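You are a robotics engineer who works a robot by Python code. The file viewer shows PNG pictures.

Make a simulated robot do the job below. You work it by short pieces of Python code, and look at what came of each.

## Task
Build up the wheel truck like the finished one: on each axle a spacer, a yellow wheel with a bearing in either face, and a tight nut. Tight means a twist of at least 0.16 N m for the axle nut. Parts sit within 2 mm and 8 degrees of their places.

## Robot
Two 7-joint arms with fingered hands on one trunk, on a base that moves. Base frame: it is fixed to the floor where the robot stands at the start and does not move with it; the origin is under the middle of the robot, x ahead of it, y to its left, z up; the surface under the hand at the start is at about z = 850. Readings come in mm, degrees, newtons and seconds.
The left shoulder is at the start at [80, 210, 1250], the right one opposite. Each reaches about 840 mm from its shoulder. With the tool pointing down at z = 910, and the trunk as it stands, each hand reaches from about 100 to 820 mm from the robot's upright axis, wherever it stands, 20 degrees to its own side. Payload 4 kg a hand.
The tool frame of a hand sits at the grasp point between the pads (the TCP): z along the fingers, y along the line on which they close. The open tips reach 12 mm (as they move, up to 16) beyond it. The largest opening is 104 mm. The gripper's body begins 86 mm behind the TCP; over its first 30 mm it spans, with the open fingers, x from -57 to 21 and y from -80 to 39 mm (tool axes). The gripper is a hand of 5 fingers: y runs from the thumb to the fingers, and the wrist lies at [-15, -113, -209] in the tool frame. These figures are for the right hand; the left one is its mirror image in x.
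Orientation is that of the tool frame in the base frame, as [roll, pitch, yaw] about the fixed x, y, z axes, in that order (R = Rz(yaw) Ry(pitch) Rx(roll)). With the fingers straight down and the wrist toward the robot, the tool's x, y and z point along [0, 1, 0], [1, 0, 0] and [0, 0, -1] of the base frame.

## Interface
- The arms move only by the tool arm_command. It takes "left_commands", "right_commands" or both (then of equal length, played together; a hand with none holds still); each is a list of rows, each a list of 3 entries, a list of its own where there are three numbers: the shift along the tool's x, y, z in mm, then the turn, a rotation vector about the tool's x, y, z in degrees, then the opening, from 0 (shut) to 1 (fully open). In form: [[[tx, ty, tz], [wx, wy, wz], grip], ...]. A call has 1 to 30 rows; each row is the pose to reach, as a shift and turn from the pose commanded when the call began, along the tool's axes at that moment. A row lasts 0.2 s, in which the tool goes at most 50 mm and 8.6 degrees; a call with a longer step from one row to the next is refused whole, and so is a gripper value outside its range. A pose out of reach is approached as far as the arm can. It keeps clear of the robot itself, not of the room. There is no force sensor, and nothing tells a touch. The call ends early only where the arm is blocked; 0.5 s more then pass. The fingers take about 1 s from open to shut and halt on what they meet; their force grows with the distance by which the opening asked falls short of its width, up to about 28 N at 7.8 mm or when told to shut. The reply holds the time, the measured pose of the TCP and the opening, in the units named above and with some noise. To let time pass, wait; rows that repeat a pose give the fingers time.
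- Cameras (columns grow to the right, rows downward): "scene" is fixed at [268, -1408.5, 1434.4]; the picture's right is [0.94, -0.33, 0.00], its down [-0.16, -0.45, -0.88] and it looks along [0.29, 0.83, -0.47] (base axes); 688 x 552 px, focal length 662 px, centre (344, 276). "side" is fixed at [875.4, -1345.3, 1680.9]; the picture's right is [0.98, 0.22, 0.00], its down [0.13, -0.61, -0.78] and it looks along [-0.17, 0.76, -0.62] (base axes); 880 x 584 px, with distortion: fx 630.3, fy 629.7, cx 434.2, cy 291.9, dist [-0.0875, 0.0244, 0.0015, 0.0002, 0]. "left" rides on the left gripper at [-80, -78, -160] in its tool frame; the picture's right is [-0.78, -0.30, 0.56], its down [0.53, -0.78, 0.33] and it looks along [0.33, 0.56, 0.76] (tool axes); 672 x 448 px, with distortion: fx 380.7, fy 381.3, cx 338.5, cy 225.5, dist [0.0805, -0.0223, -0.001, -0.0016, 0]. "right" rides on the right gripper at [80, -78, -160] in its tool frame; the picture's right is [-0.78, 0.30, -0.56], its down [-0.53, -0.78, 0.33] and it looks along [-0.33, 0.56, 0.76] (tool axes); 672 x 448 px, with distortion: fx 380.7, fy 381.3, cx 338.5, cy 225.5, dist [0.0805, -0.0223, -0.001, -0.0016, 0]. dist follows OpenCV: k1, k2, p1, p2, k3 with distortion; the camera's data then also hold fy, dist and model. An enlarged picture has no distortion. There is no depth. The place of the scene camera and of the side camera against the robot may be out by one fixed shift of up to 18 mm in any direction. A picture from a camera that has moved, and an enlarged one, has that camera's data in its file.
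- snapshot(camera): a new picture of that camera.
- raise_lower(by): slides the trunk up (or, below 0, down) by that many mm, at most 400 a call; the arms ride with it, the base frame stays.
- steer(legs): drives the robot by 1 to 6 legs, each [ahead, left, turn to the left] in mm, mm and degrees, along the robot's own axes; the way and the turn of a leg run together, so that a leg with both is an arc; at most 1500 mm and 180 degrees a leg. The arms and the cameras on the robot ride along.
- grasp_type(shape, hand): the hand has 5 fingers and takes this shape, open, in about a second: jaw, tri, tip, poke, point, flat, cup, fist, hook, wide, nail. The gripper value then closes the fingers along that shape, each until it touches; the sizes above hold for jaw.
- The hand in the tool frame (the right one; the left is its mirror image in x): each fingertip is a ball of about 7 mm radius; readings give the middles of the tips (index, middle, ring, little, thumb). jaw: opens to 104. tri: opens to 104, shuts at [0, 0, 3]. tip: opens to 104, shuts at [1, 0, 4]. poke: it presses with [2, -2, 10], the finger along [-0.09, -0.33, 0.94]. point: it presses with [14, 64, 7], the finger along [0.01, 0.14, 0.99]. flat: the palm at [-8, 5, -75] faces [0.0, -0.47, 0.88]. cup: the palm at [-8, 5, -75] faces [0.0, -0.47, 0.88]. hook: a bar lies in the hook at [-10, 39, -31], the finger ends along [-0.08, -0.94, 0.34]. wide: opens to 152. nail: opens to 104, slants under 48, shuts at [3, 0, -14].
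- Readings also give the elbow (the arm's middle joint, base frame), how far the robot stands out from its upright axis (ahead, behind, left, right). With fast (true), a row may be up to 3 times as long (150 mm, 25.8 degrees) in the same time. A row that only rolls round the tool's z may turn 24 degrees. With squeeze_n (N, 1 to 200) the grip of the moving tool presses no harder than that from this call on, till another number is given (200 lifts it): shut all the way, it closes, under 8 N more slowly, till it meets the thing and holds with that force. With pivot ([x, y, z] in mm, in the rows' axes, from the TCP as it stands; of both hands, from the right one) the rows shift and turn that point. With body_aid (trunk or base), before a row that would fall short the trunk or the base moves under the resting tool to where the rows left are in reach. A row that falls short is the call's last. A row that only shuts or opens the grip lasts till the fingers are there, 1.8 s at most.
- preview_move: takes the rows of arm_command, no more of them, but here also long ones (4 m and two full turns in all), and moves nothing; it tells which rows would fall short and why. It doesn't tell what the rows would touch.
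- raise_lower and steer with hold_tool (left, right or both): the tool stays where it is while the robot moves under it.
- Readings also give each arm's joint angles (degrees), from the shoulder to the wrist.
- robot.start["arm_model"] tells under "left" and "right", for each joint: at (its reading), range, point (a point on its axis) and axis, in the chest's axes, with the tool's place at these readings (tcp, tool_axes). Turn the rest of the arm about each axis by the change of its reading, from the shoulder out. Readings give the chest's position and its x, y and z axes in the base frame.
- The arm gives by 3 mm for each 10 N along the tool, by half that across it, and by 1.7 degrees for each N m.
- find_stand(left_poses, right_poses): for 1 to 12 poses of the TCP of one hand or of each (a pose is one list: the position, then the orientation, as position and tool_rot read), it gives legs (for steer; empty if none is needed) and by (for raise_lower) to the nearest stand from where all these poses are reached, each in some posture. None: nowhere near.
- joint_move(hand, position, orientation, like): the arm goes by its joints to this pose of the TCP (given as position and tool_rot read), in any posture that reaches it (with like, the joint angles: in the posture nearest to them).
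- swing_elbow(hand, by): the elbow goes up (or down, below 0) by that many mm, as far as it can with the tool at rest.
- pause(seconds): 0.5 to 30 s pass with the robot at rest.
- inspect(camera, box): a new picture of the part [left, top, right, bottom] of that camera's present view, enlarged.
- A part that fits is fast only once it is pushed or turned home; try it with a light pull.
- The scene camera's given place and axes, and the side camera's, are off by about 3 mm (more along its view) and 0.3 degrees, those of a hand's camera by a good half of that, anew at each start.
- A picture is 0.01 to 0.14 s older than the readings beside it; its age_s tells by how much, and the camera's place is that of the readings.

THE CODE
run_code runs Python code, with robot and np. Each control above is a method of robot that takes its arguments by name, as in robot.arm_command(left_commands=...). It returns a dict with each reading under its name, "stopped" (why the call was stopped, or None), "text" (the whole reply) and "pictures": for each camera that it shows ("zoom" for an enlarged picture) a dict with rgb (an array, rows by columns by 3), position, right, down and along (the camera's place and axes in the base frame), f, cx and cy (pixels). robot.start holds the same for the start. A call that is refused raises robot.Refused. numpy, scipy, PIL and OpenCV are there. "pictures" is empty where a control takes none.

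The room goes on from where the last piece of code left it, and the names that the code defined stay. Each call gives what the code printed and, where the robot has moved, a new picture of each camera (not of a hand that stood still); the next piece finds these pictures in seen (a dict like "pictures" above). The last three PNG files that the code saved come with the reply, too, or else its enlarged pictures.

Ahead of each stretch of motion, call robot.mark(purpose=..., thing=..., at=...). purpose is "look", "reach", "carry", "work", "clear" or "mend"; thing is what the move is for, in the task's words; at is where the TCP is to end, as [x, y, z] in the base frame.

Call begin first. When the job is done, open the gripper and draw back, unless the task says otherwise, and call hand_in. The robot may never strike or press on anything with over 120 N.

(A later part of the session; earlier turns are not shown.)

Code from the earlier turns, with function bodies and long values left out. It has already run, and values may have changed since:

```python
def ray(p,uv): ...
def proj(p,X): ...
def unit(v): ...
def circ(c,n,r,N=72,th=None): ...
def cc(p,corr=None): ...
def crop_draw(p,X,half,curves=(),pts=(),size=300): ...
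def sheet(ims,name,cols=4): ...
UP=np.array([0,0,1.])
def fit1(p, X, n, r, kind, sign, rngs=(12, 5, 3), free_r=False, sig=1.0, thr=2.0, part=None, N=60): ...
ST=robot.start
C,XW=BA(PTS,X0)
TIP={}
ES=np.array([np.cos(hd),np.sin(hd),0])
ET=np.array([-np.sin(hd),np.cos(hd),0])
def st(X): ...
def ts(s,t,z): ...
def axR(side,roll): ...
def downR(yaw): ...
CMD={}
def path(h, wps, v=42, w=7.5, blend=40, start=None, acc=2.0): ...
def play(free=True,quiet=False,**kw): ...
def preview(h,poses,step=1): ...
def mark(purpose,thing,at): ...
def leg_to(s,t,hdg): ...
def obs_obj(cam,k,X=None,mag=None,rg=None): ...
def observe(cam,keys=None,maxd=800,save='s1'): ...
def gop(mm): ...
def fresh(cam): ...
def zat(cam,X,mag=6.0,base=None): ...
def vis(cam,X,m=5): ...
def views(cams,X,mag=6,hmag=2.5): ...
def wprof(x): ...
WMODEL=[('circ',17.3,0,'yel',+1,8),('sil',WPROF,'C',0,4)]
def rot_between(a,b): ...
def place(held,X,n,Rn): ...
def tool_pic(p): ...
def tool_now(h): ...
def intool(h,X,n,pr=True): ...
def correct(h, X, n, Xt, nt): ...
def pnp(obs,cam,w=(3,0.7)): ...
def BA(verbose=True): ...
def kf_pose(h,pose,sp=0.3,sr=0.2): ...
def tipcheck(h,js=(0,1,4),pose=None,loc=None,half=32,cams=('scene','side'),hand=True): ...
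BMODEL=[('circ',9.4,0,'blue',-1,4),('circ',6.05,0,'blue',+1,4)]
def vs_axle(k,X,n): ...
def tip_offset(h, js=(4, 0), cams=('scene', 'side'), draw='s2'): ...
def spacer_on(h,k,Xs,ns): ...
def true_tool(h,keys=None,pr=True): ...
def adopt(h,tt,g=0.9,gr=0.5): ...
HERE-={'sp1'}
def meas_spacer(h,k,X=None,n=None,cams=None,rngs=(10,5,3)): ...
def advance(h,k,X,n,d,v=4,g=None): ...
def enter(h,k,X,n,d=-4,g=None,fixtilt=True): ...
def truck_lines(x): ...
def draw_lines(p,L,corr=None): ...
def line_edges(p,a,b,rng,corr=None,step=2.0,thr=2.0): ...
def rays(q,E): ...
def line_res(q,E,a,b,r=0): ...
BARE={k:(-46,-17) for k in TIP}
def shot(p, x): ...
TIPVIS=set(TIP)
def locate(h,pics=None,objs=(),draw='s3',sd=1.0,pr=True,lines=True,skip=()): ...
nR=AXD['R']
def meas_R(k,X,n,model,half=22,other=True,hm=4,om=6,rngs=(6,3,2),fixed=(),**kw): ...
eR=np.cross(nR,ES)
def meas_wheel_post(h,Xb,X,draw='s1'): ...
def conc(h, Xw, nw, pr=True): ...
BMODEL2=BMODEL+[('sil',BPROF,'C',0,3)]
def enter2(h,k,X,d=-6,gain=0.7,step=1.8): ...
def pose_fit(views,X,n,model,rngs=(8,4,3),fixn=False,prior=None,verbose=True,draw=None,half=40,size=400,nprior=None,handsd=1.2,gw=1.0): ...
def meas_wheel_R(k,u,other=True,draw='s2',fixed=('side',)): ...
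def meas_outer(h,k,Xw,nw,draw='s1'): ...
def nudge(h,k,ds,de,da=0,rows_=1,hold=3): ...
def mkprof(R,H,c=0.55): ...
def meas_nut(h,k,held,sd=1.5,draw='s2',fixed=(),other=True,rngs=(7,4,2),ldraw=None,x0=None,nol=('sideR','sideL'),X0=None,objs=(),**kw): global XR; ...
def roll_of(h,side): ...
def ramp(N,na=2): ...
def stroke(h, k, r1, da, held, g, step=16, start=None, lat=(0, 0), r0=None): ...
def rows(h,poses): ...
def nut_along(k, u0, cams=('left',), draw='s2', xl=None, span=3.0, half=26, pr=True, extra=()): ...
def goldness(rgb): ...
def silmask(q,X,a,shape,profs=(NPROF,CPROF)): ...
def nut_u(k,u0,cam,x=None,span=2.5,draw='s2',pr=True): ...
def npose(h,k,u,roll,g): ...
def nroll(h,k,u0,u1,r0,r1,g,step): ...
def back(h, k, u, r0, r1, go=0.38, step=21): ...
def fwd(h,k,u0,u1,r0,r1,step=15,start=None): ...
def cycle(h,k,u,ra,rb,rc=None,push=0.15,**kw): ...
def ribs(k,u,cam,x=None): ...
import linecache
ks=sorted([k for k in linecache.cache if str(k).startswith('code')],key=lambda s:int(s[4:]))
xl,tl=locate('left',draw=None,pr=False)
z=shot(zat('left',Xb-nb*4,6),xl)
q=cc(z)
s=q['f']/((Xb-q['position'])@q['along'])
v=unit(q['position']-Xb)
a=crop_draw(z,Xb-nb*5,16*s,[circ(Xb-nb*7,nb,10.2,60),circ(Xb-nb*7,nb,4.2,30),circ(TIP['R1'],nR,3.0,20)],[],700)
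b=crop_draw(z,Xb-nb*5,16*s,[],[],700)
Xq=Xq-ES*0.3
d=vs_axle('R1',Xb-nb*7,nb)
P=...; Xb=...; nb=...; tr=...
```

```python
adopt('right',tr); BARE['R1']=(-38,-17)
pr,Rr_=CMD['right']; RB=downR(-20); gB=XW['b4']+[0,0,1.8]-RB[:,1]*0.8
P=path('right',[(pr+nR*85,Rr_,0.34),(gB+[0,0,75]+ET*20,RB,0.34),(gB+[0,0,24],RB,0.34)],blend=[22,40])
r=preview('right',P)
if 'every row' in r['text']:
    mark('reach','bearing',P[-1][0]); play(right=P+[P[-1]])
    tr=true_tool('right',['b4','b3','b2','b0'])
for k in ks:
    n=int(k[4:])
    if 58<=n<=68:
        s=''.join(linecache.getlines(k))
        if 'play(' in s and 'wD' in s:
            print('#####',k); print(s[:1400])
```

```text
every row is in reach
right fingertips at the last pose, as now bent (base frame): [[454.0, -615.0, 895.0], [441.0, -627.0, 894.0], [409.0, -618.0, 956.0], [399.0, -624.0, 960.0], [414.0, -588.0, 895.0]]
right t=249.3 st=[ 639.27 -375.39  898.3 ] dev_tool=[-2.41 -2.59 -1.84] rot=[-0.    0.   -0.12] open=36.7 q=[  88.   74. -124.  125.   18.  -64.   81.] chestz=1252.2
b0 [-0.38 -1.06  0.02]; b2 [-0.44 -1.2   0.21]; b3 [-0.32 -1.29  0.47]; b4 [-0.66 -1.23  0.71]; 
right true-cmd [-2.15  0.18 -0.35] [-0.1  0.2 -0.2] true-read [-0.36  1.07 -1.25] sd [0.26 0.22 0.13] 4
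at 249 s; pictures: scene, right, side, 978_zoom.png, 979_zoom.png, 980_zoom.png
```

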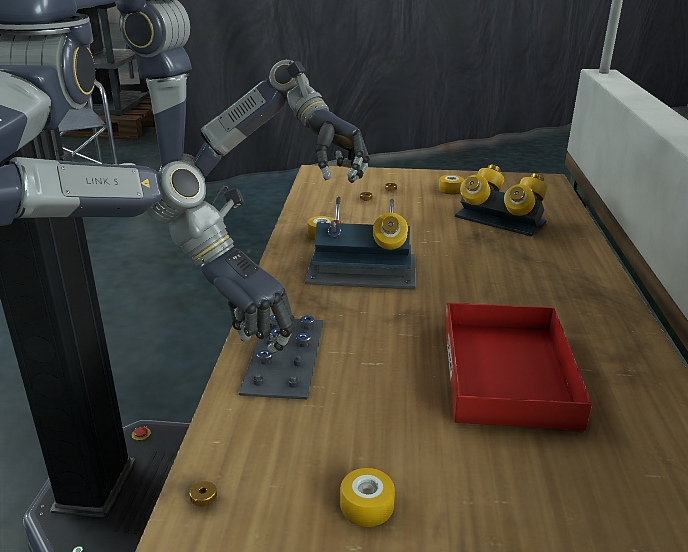

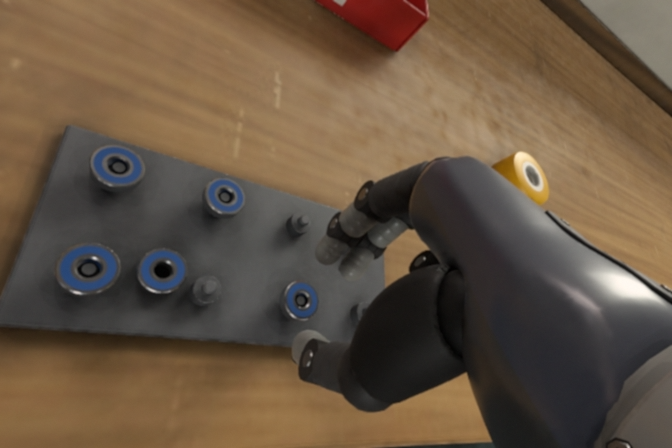

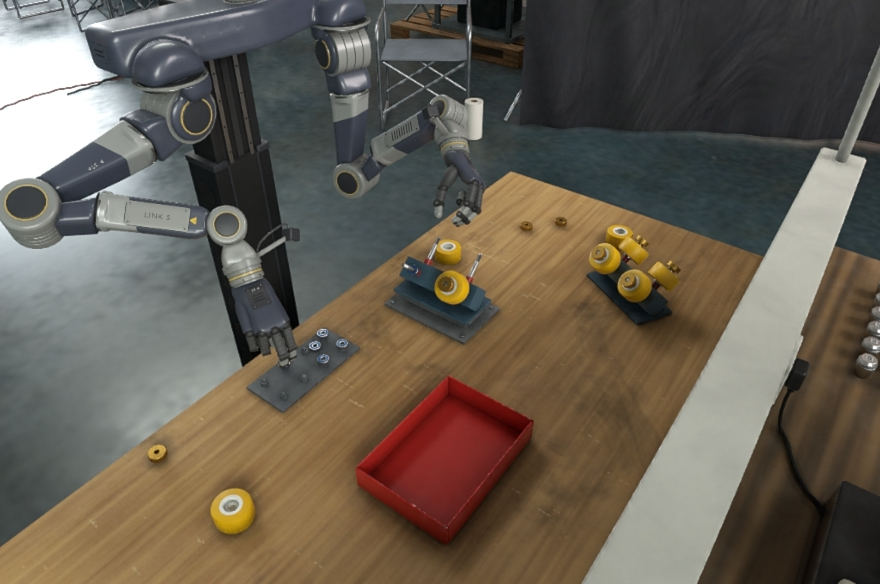

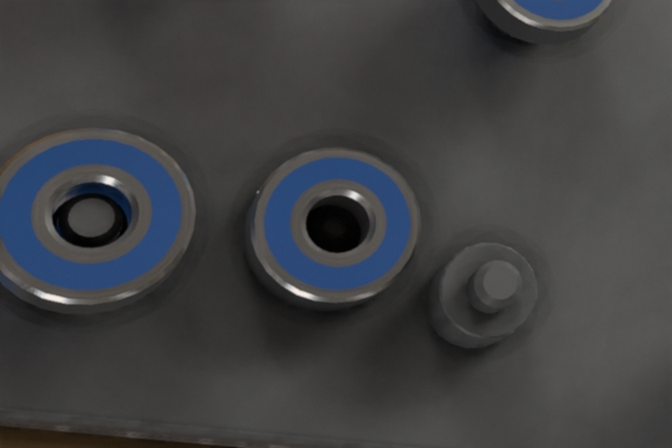

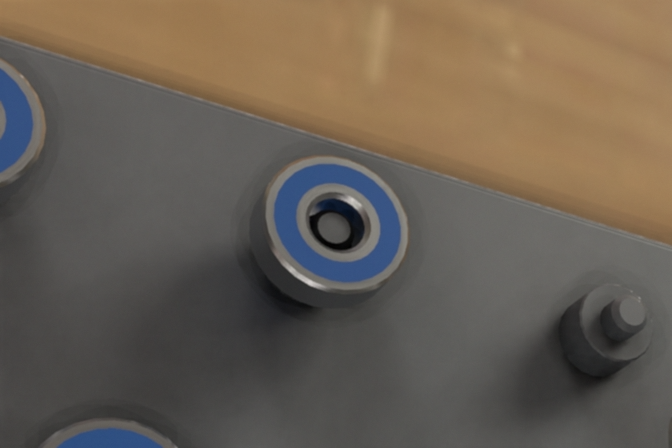

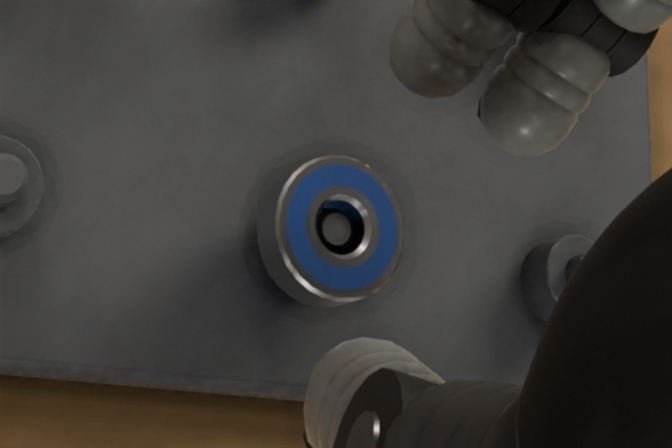

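```python
adopt('right',tr,g=0.7)
mark('reach','bearing',gB); P=path('right',[(gB,RB,0.30)],v=12); play(right=P,free=False); play(right=[(gB,RB,0.0)],squeeze_n=8,free=False); print(ST['right_fingertips'])
HERE.discard('b4')
HB=(np.array([0,1.2,1.8]),np.array([0,0,-1.]))
XA,_=pose_fit(views(['scene','side'],XW['wA']),XW['wA'],UP,WMODEL,rngs=(4,3),fixn=True,prior=np.array([0,0,3.])); print(st(XA),st(XW['wA']))
pr,Rr_=CMD['right']; pb,Rb=place(HB,XA+[0,0,7+8],UP,downR(-20))
P=path('right',[(pr+[0,0,62],Rr_,0),(pb+[0,0,32],Rb,0),(pb,Rb,0)],v=38,blend=[35,24])
r=preview('right',P)
if 'every row' in r['text'] and 12<ST['right_opening']<24:
    mark('carry','outer bearing to the yellow wheel',pb); play(right=P+[P[-1]])
    p,R=CMD['right']; X=p+R@HB[0]; VB=views(['scene','side','right'],X-[0,0,6],hmag=4)
    Xb,nb=pose_fit(VB,X,UP,BMODEL2,rngs=(12,6,3),draw='s1',half=30,gw=4); print('bottom vs wheel',st(Xb-nb*7)-st(XA),np.degrees(st(nb)[:2]))
```

```text
right t=250.5 st=[ 643.21 -375.37  872.9 ] dev_tool=[-1.05  1.11 -0.44] rot=[ 0.    0.1  -0.12] open=31.5 q=[  88.   70. -126.  122.   14.  -62.   81.] chestz=1252.2
right t=252.0 st=[ 643.08 -375.32  873.2 ] dev_tool=[-1.05  0.97 -0.74] rot=[ 0.    0.1  -0.12] open=14.0 q=[  88.   70. -126.  122.   14.  -62.   81.] chestz=1252.2
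[[8.3, 14.2, 3.6], [-8.8, 13.5, 4.6], [-24.2, -6.5, -59.0], [-36.2, -8.1, -66.1], [-0.3, -16.2, 3.1]]
fit [('scene', 'circ', 60, 60, -0.21), ('scene', 'sil', 100, 100, -0.08), ('side', 'circ', 60, 60, -0.19), ('side', 'sil', 100, 100, -0.05)] []
[ 807.06 -629.25  881.57] [ 807.06 -629.26  881.55]
every row is in reach
right fingertips at the last pose, as now bent (base frame): [[494.0, -910.0, 896.0], [480.0, -921.0, 897.0], [455.0, -918.0, 960.0], [446.0, -925.0, 967.0], [466.0, -894.0, 897.0]]
right t=255.5 st=[ 807.34 -628.85  900.2 ] dev_tool=[ 0.46  1.34 -1.83] rot=[-0.1  -0.4  -0.02] open=16.6 q=[  72.   83. -110.   62.   81.  -33.   18.] chestz=1251.4
fit [('scene', 'circ', 7, 12, -0.08), ('scene', 'circ', 11, 17, -0.07), ('scene', 'sil', 25, 58, -0.1), ('side', 'circ', 4, 7, -0.06), ('side', 'sil', 10, 26, -0.07), ('right', 'circ', 21, 55, -0.06), ('right', 'circ', 31, 60, -0.04), ('right', 'sil', 35, 81, -0.05)] [[ 2.43 -0.48  4.57]]
bottom vs wheel [-2.36  1.31  6.42] [5.43 5.2 ]
at 256 s; pictures: scene, right, side, s1.png
```

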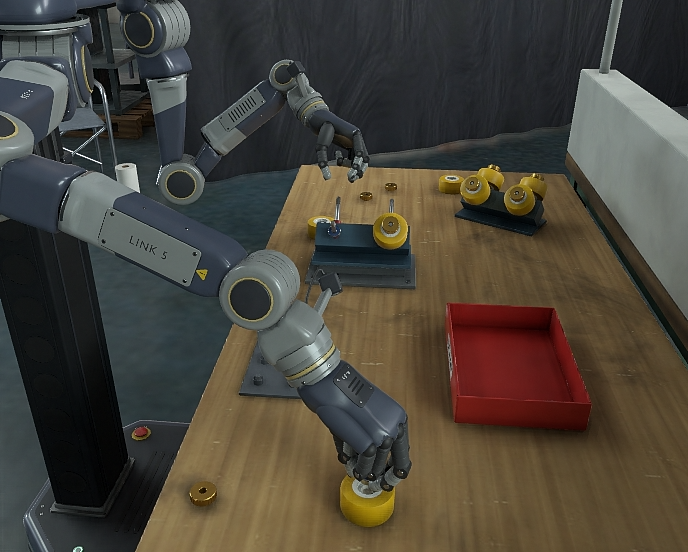

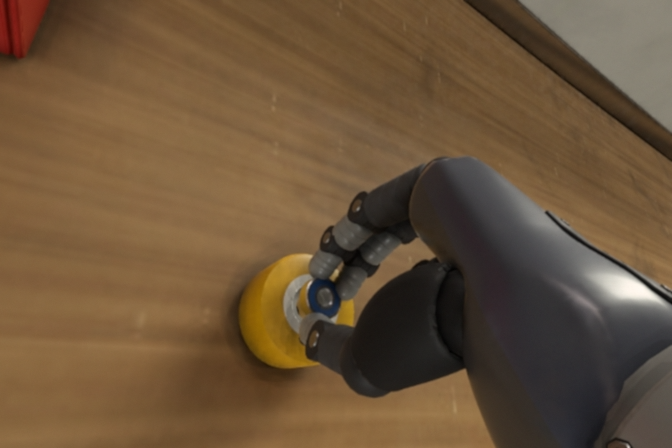

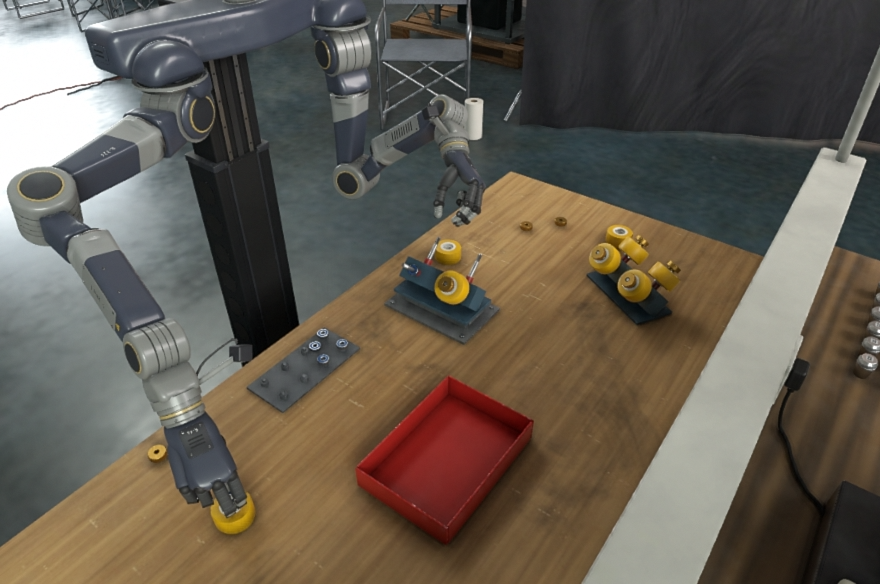

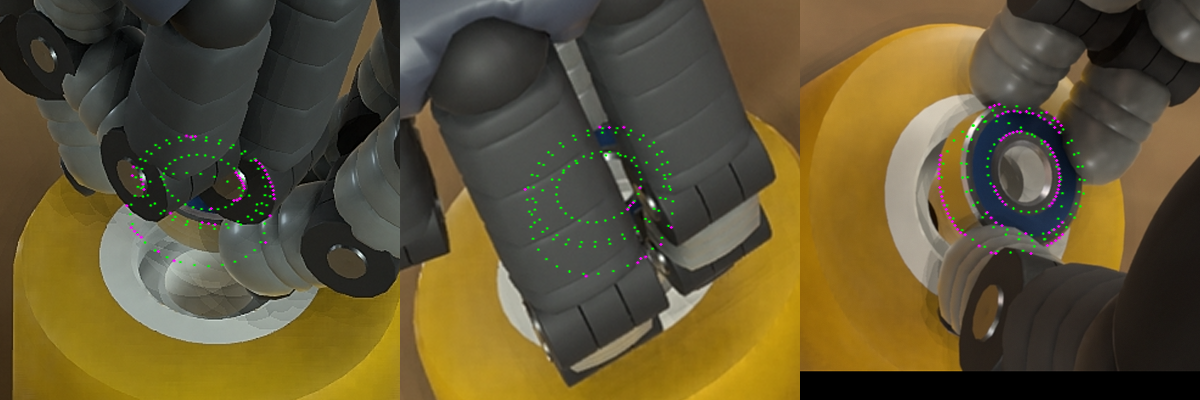

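```python
BM3=[('circ',9.4,0,'blue',-1,4),('circ',6.1,0,'blue',1,4),('sil',[(10.3,0),(11,-0.7),(11,-6.3),(10.3,-7)],'C',0,3)]
def meas_drop(h,Xw,held,draw='s1',zprior=0.6):
    z=shot(zat(h,Xw-UP*10,2.6),np.zeros(6))
    Xs,_=pose_fit([z],Xw,UP,WMODEL,rngs=(12,6,3),fixn=True,gw=10,draw='s3',half=42,size=500)
    d=Xw-Xs; z2=zat(h,Xs+UP*8,5); a,b=tool_pic(z2); z2=shot(z2,np.zeros(6))
    X0=a+b@held[0]; F=fit1(z2,X0,UP,9.4,'blue',-1,(25,10,4),True); o,dr=ray(cc(z2),proj(cc(z2),F['X'])); X0=o+dr*(X0[2]-o[2])/dr[2]
    Xb,nb=pose_fit([z2],X0,b@held[1],BM3,rngs=(6,4,2),gw=8,draw=draw,half=24,size=500,prior=UP*zprior)
    print('true-cmd',st(a+d-CMD[h][0]),'in tool',b.T@(Xb-a),b.T@nb)
    rel=Xb-nb*7-Xs; print('bottom vs wheel',st(rel),'tilt',np.degrees(st(nb)[:2]))
    return Xb+d,nb,(a+d,b)
Xb,nb,tr=meas_drop('right',XA,HB)
```

```text
fit [('right', 'circ', 29, 34, -0.09), ('right', 'sil', 73, 79, -0.06)] []
fit [('right', 'circ', 47, 50, -0.08), ('right', 'circ', 60, 60, -0.02), ('right', 'sil', 70, 80, -0.05)] []
true-cmd [ 0.41  1.02 -0.17] in tool [1.06 0.37 1.36] [-0.05  0.01 -1.  ]
bottom vs wheel [0.8  2.67 9.52] tilt [-0.08 -2.51]
at 256 s; pictures: s3.png, s1.png
```

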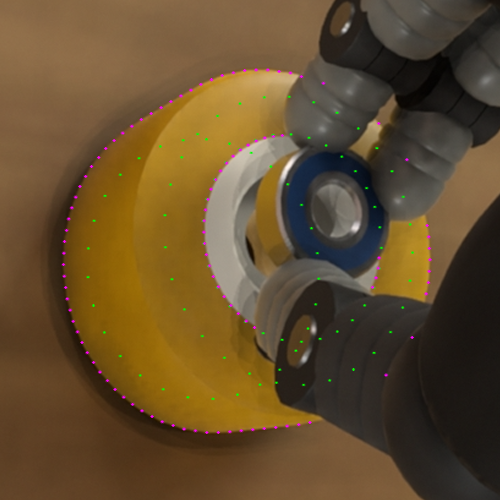

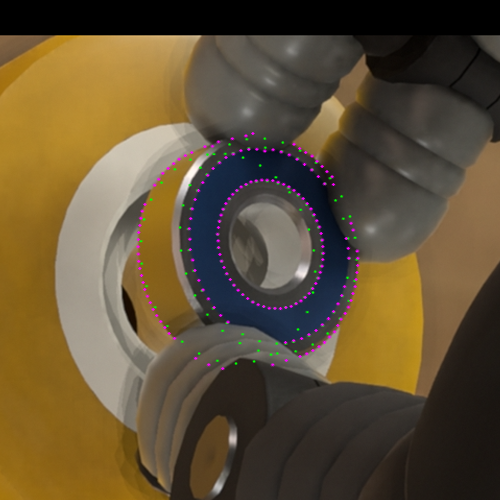

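```python
nq=unit(nb+UP); p2,R2=correct('right',Xb-nb*7,nq,XA+[0,0,3.2],UP)
P=path('right',[(p2,R2,0)],v=3,w=2.5,acc=1); mark('carry','outer bearing into the yellow wheel',p2); play(right=P+[P[-1]],free=False)
HB=(np.array([1.0,0.4,1.4]),np.array([0,0,-1.]))
Xb,nb,tr=meas_drop('right',XA,HB)
XA2,_=pose_fit(views(['scene','side'],XA),XA,UP,WMODEL,rngs=(4,3),fixn=True,prior=np.array([0,0,3.])); print(st(XA2-XA))
```

```text
right t=256.5 st=[ 806.16 -632.56  895.3 ] dev_tool=[-1.19  0.67 -1.93] rot=[0.1  0.3  0.05] open=16.6 q=[  72.   82. -110.   62.   79.  -32.   18.] chestz=1251.4
fit [('right', 'circ', 33, 38, -0.08), ('right', 'sil', 72, 81, -0.06)] []
fit [('right', 'circ', 48, 52, -0.08), ('right', 'circ', 60, 60, -0.02), ('right', 'sil', 63, 83, -0.06)] []
true-cmd [-0.14 -0.08  0.21] in tool [1.24 0.19 1.01] [-0.05  0.02 -1.  ]
bottom vs wheel [-0.66 -0.76  3.95] tilt [ 0.   -2.01]
fit [('scene', 'circ', 19, 23, -0.14), ('scene', 'sil', 66, 73, -0.03), ('side', 'circ', 4, 9, 0.05), ('side', 'sil', 75, 81, -0.02)] []
[0.   0.02 0.09]
at 257 s; pictures: scene, right, side, s3.png, s1.png
```

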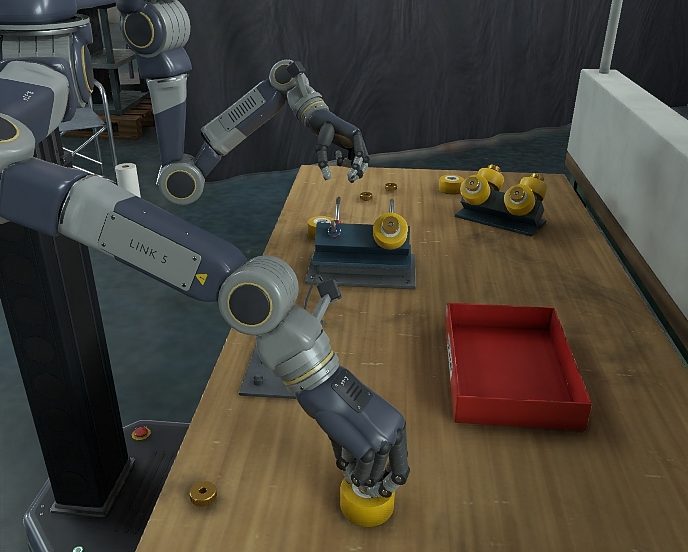

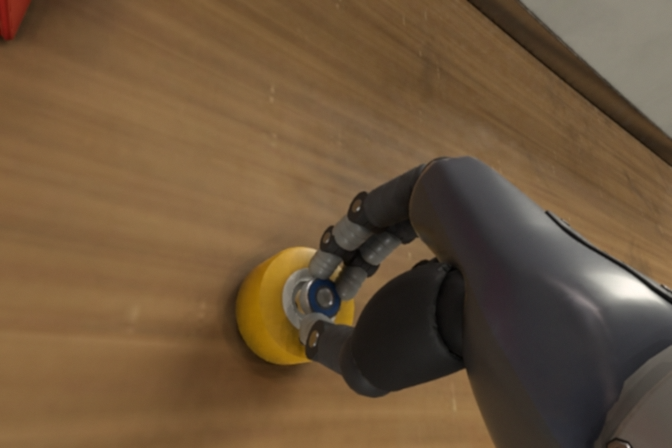

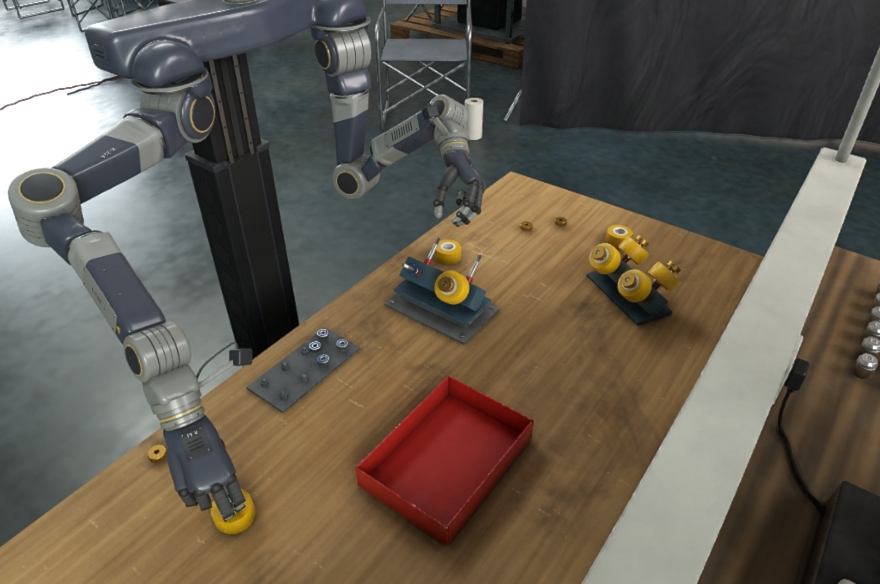

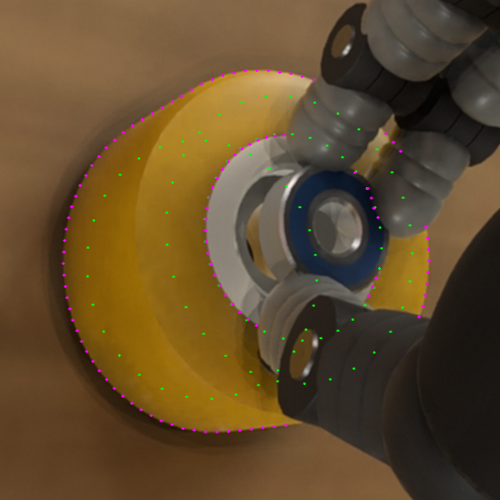

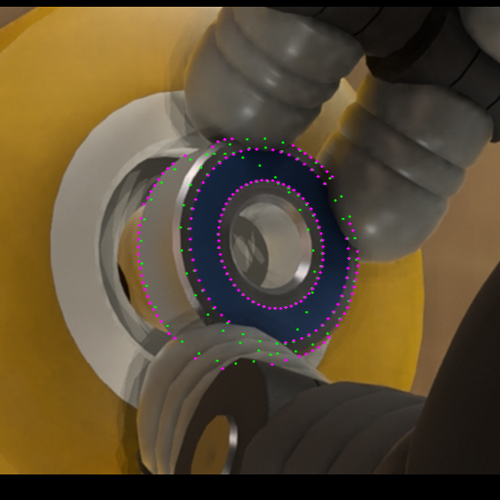

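```python
pr,Rr_=CMD['right']; pr2=pr+ts(0.55,0.8,-1.1)
play(right=[(pr2,Rr_,0),(pr2,Rr_,0),(pr2,Rr_,0),(pr2,Rr_,0.28)],free=False)
VB=views(['scene','side','right'],XA,hmag=4)
Xb,nb=pose_fit([VB[0],VB[2]],XA+[0,0,2],UP,BMODEL,rngs=(8,4,3),draw='s1',half=30,gw=4,size=550); print('top vs wheel',st(Xb-XA),np.degrees(st(nb)[:2])); conc('right',XA,UP)
```

```text
right t=258.6 st=[ 807.9  -631.78  894.5 ] dev_tool=[-0.81  1.79 -2.23] rot=[0.1  0.3  0.05] open=30.7 q=[  72.   82. -110.   62.   79.  -32.   18.] chestz=1251.4
fit [('scene', 'circ', 11, 12, -0.1), ('scene', 'circ', 10, 10, -0.04), ('right', 'circ', 54, 55, -0.1), ('right', 'circ', 60, 60, 0.04)] [[0.51 1.41 1.55]]
top vs wheel [-0.44  0.16  2.04] [-0.43  0.75]
upper bearing offset in tool [ 0.   -0.22 -2.  ] r 17.17 9.43 53 60 0.26 0.21
at 259 s; pictures: scene, right, side, s1.png
```

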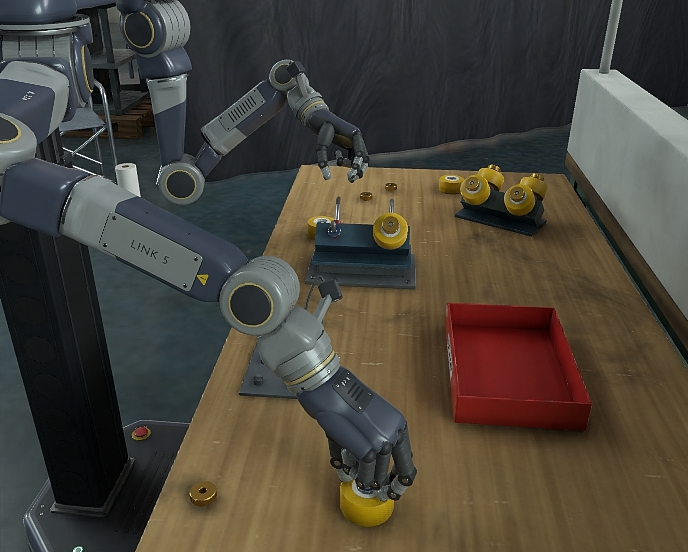

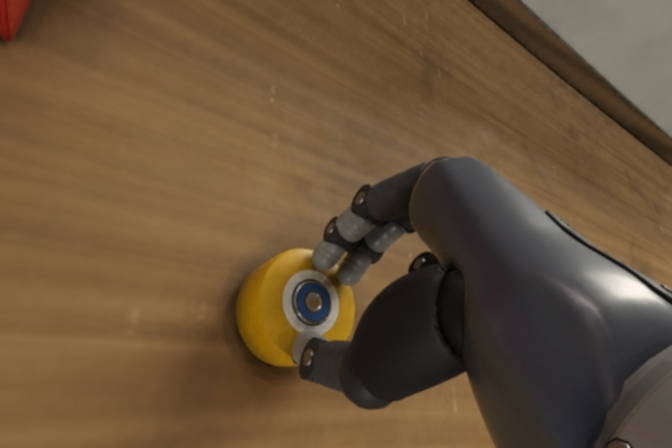

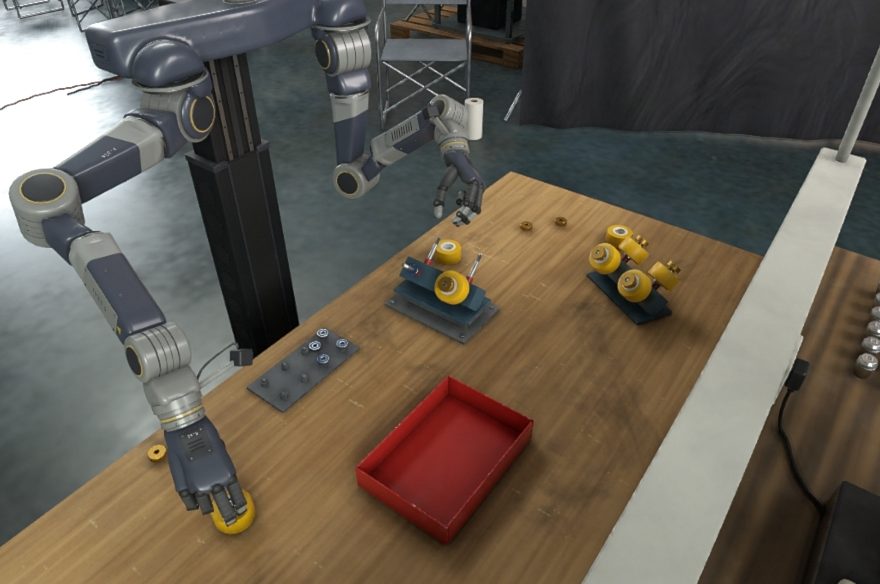

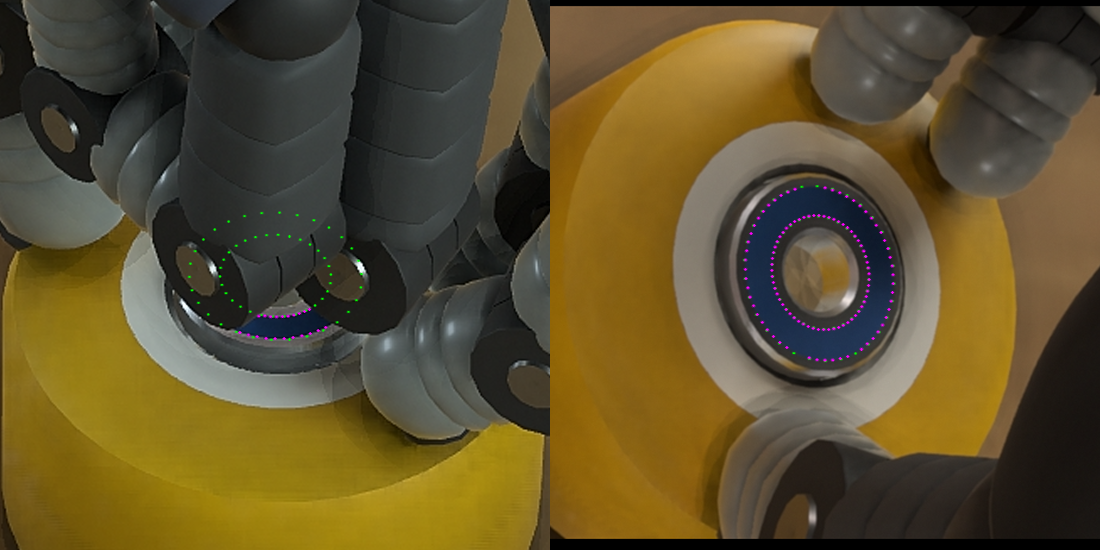

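```python
pr,Rr_=CMD['right']; RW=downR(-20); gW=XA+[0,0,-8]-RW[:,1]*0.8
P=[(pr+[0,0,4],Rr_,0.45),(pr+[0,0,5],Rr_,0.74)]; P+=[P[-1]]
P+=path('right',[(gW,RW,0.68)],v=10,start=P[-1])
mark('reach','yellow wheel with its outer bearing',gW); play(right=P,free=False); play(right=[(gW,RW,0.0)],squeeze_n=14,free=False); print(ST['right_fingertips'])
V=views(['scene','side','right'],XA-[0,0,15])
Xw,nw=pose_fit(V,XA,UP,WMODEL,draw='s1',half=45,handsd=1.2); p,R=CMD['right']; HW=(R.T@(Xw-p),R.T@nw); print(HW); conc('right',Xw,nw)
```

```text
right t=260.7 st=[ 804.4  -629.62  873.3 ] dev_tool=[-1.26 -1.56  0.28] rot=[ 0.1  -0.4   0.28] open=70.3 q=[  71.   80. -111.   60.   80.  -30.   17.] chestz=1252.6
right t=262.2 st=[ 804.26 -629.8   873.1 ] dev_tool=[-1.47 -1.63  0.48] rot=[ 0.1  -0.4   0.28] open=51.8 q=[  71.   79. -111.   60.   80.  -30.   17.] chestz=1252.6
[[9.2, 33.1, 3.9], [-9.3, 31.7, 3.6], [-24.3, -7.2, -60.8], [-36.5, -8.2, -65.5], [0.1, -35.3, 3.0]]
fit [('scene', 'sil', 62, 75, -0.12), ('side', 'sil', 49, 64, -0.0), ('right', 'circ', 60, 60, -0.14), ('right', 'sil', 63, 63, -0.06)] [[ 0.37 -0.33  0.85]]
(array([-0.13, -1.23, -7.99]), array([ 0.,  0., -1.]))
upper bearing offset in tool [ 0.04  0.03 -2.  ] r 17.07 9.38 60 60 0.25 0.2
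at 262 s; pictures: scene, right, side, s1.png
```

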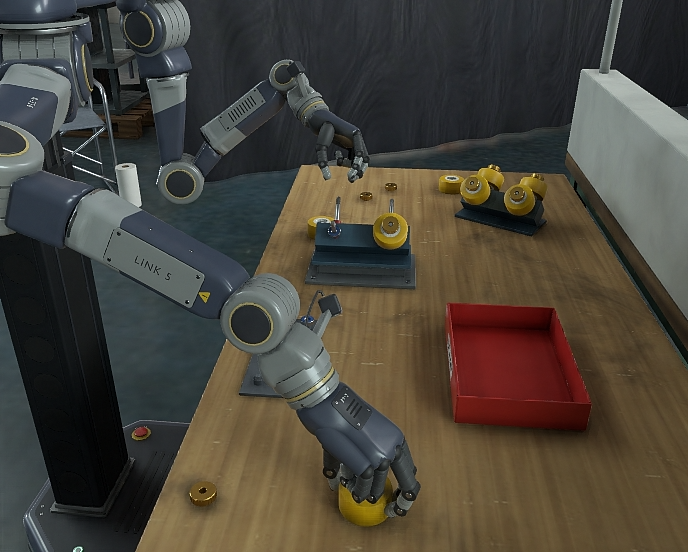

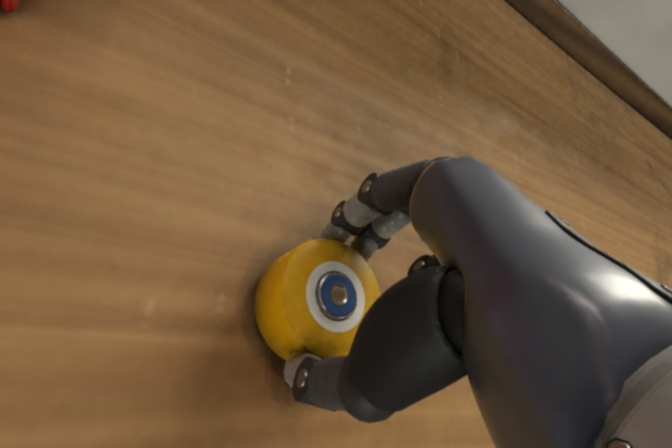

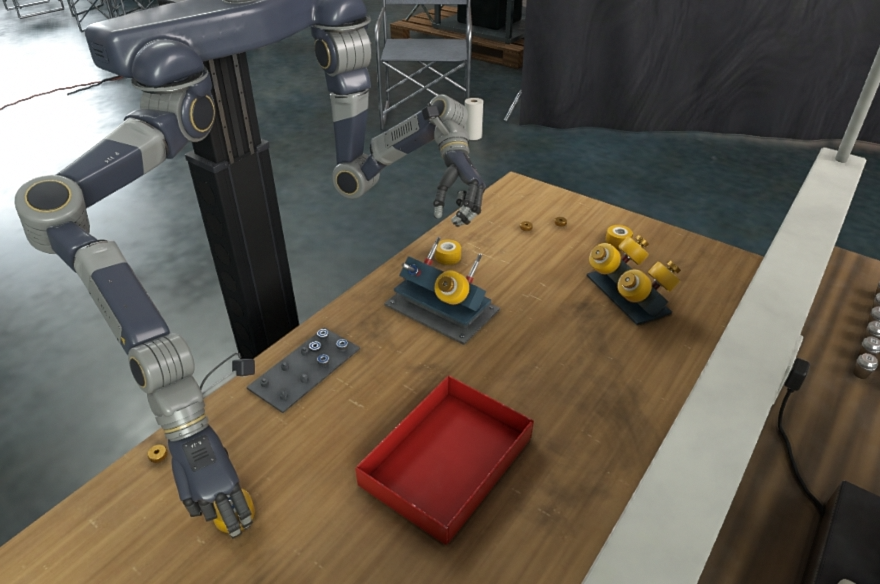

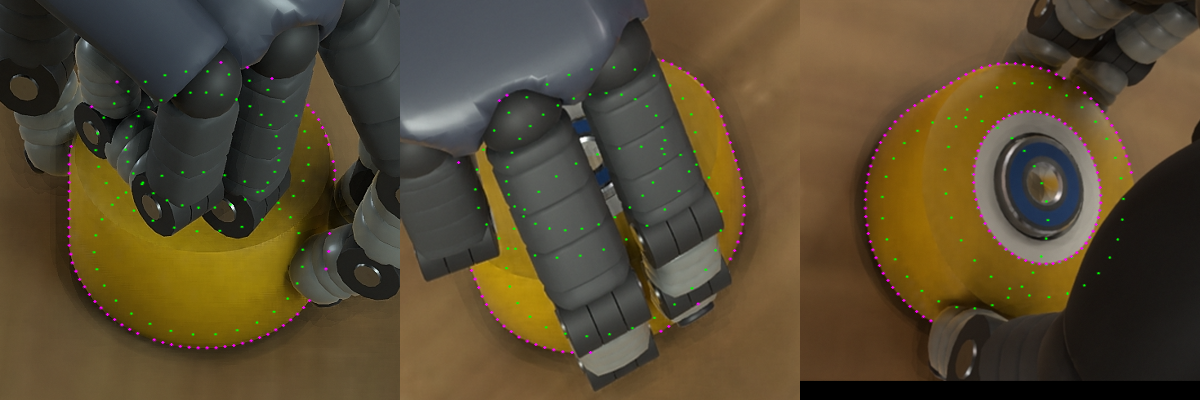

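```python
HERE.discard('wA')
pr,Rr_=CMD['right']; pw,Rw=place(HW,TIP['R1']+nR*(32+6),nR,axR('R',0))
P=path('right',[(pr+[0,0,80],Rr_,0),(pw+nR*36,Rw,0),(pw,Rw,0)],blend=[45,26],v=36,w=6)
r=preview('right',P)
if 'every row' in r['text']:
    mark('carry','yellow wheel to the near right axle',pw); play(right=P+[P[-1]])
    p,R=CMD['right']; Xw,nw,tr=meas_R('R1',p+R@HW[0],R@HW[1],WMODEL,rngs=(14,6,3),half=48,hm=2.5,om=4,gw=8,fixed=('side',)); vs_axle('R1',Xw-nw*32,nw); conc('right',Xw,nw)
```

```text
every row is in reach
right fingertips at the last pose, as now bent (base frame): [[634.0, -428.0, 997.0], [628.0, -440.0, 984.0], [569.0, -475.0, 1018.0], [563.0, -485.0, 1015.0], [570.0, -407.0, 991.0]]
right t=266.3 st=[ 720.75 -137.74  992.6 ] dev_tool=[0.21 1.76 1.66] rot=[-0.26 -0.16  0.34] open=51.2 q=[  67.   64. -104.  116.   48.  -35.   75.] chestz=1250.3
right shot [ 0.74 -0.34  0.07  0.02 -0.07  0.18] sd [0.24 0.3  0.15] {'ridge': 43, 'sideR': 16, 'sideL': 69, 'endnR': 12, 'endnL': 9, 'L1': 4, 'tL1': 9, 'endfR': 5, 'endfL': 7, 'L2': 12, 'tL2': 11} true-cmd [-0.48  0.75  0.03]
left shot [ 0.21  0.82 -0.17  0.14  0.1  -0.01] sd [0.18 0.2  0.11] {'ridge': 77, 'sideR': 73, 'sideL': 62, 'endnL': 12, 'R1': 14, 'L1': 23, 'tL1': 11, 'tR1': 27, 'endfR': 12, 'endfL': 10, 'L2': 19, 'tL2': 9} true-cmd [-0.23  0.11 -0.47]
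fit [('right', 'circ', 60, 60, -0.1), ('right', 'sil', 63, 67, -0.07), ('left', 'sil', 52, 86, -0.07), ('side', 'sil', 53, 68, -0.03)] []
in tool [ 0.52 -0.58 -8.69] [ 0.01 -0.   -1.  ]
R1 off s,e,along [1.53 1.01 5.28] tilt [-0.42  0.21]
upper bearing offset in tool [-0.36  0.03 -2.  ] r 17.03 9.3 54 60 0.31 0.23
at 266 s; pictures: scene, right, side, s2.png
```

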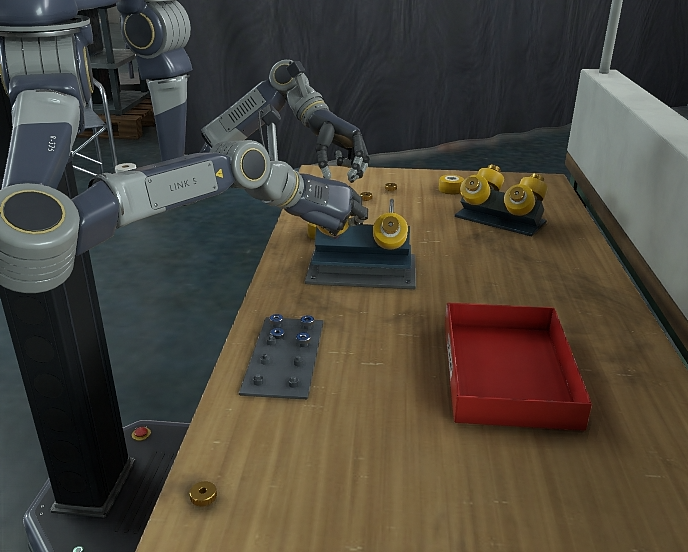

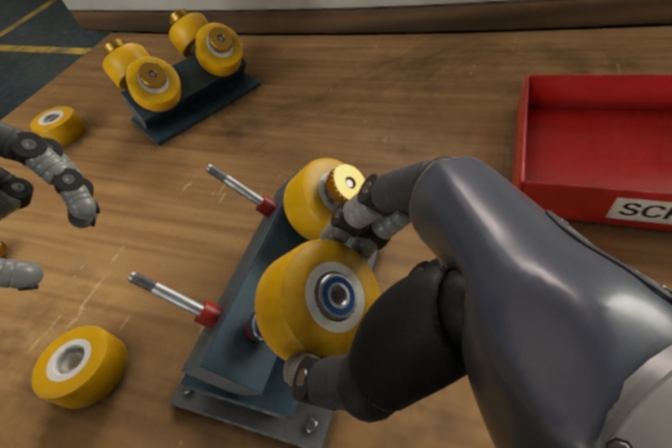

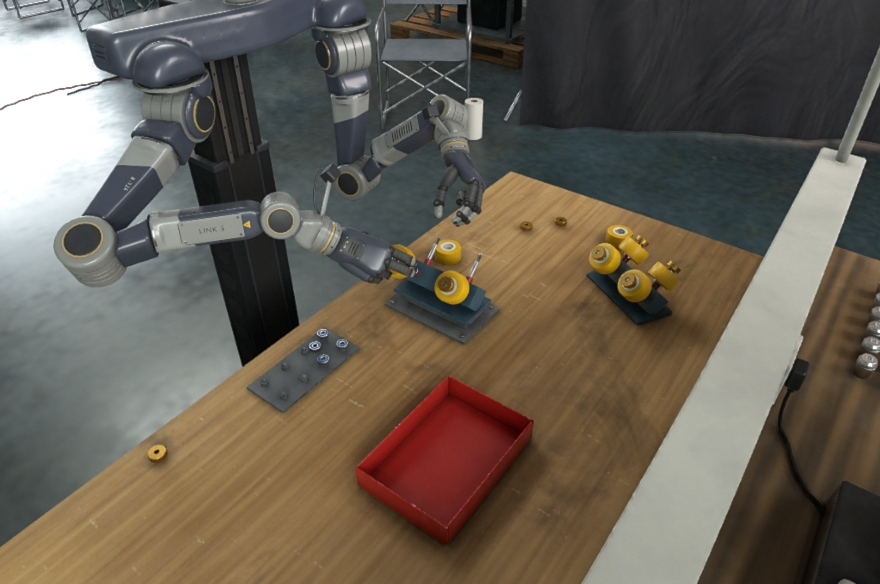

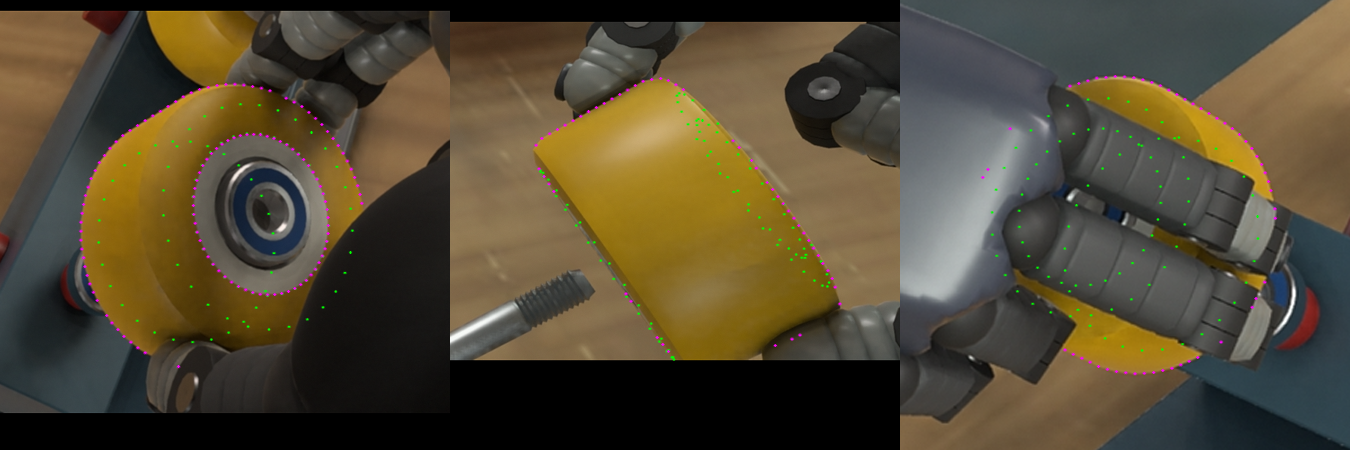

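```python
P=advance('right','R1',Xw-nw*32-eR*0.3,nR,-24.5,v=8); mark('carry','yellow wheel onto the near right axle',CMD['right'][0]-nR*52); play(right=P+[P[-1]],free=False)
TIPVIS.discard('R1'); BARE.pop('R1')
Xw,nw,tr=meas_wheel_R('R1',7.5); meas_outer('right','R1',Xw,nw)
```

```text
right t=267.6 st=[ 719.7  -117.38  971.9 ] dev_tool=[ 0.74  1.09 -0.01] rot=[-0.19 -0.08  0.23] open=51.2 q=[  65.   58. -106.  114.   40.  -36.   77.] chestz=1250.3
fit [('right', 'circ', 60, 60, -0.09), ('right', 'sil', 64, 65, -0.07), ('left', 'sil', 47, 97, -0.03), ('side', 'sil', 51, 62, -0.03)] []
face R1 off s,e,along [0.1  0.08 8.3 ] tilt [-0.37 -0.03]
inner face R1 off s,e,along [  0.3   0.1 -23.7] tilt [-0.37 -0.03]
in tool [ 0.47 -0.58 -8.73] true-cmd [-0.14  0.01  0.36]
upper bearing offset in tool [-0.35  0.02 -2.  ] r 17.08 9.33 55 60 0.55 0.36
outer bearing vs wheel s,e,along [ 0.14 -0.51  1.72] tilt [-0.18  0.9 ]
at 268 s; pictures: scene, right, side, s2.png, s1.png
```

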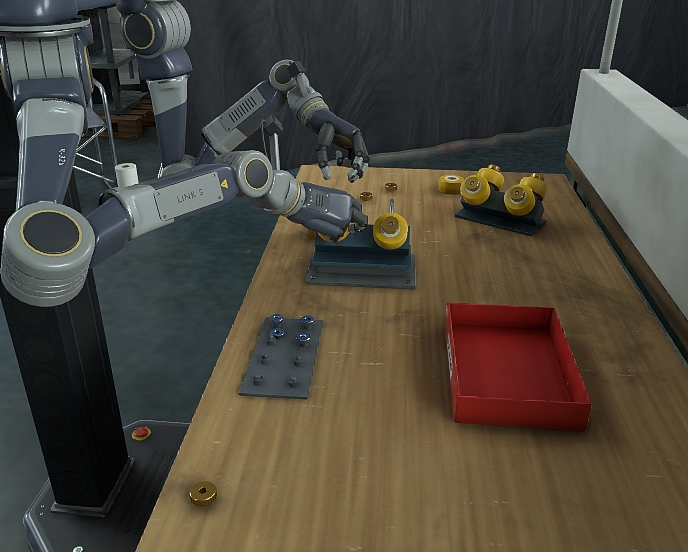

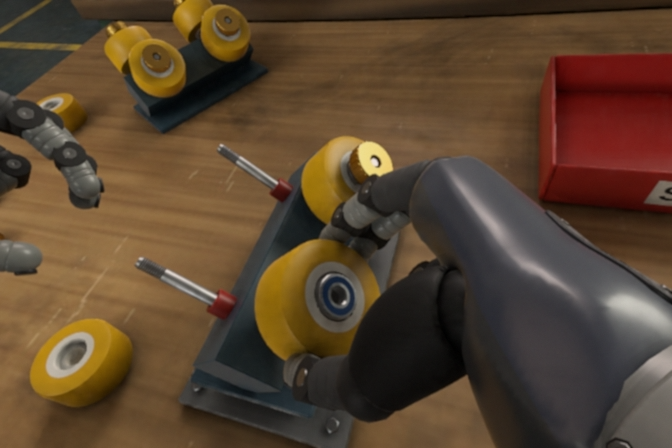

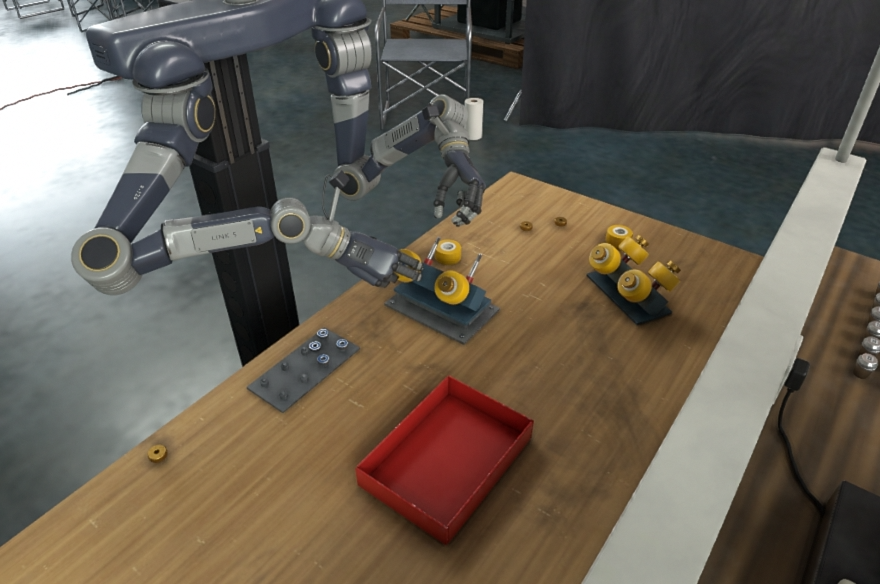

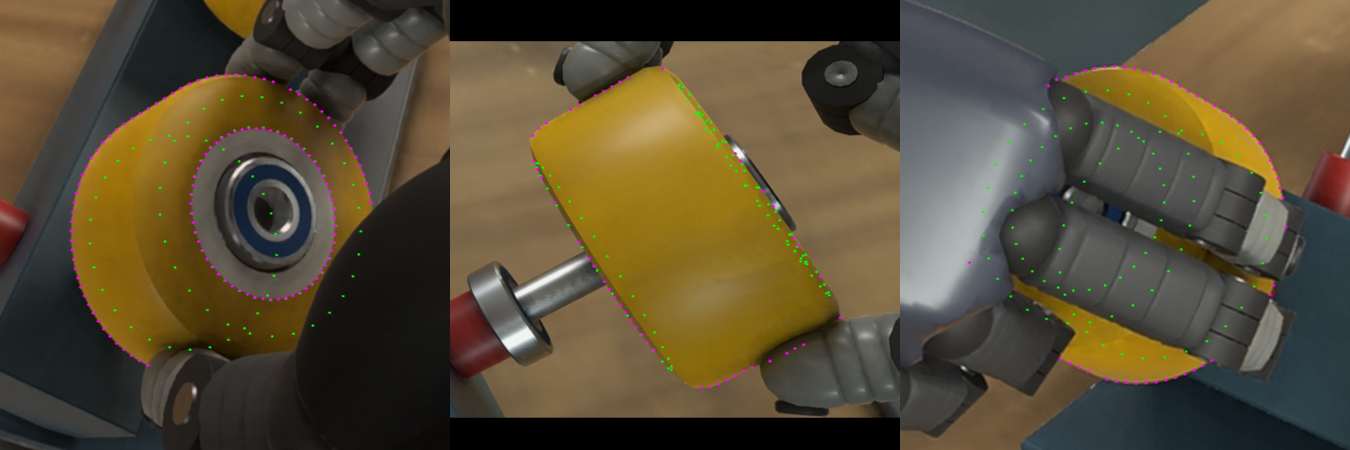

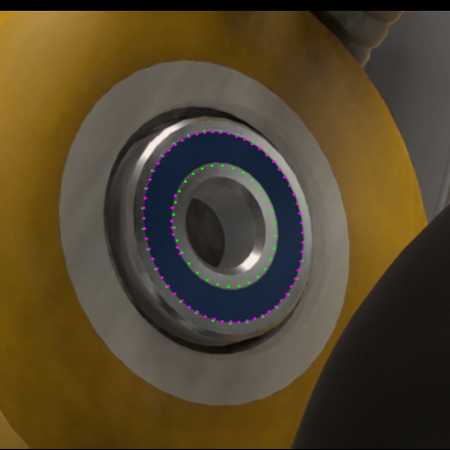

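```python
nudge('right','R1',-0.1,0.25,-6.3,rows_=5,hold=1)
Xw,nw,tr=meas_wheel_R('R1',2.0); meas_outer('right','R1',Xw,nw)
```

```text
right t=268.9 st=[ 719.4  -113.79  968.6 ] dev_tool=[ 0.7   0.9  -1.43] rot=[-0.19 -0.08  0.23] open=50.9 q=[  64.   57. -106.  114.   39.  -36.   77.] chestz=1250.3
fit [('right', 'circ', 60, 60, -0.1), ('right', 'sil', 64, 65, -0.06), ('left', 'sil', 60, 98, -0.04), ('side', 'sil', 48, 64, -0.03)] []
face R1 off s,e,along [0.85 0.6  2.59] tilt [-0.51 -0.  ]
inner face R1 off s,e,along [  1.13   0.6  -29.41] tilt [-0.51 -0.  ]
in tool [ 0.43 -0.6  -8.63] true-cmd [ 0.72 -0.26  1.08]
upper bearing offset in tool [-0.94  0.38 -2.  ] r 17.14 9.24 52 50 0.4 1.62
outer bearing vs wheel s,e,along [-0.24 -0.26  3.43] tilt [ 3.44 -1.24]
at 269 s; pictures: scene, right, side, s2.png, s1.png
```

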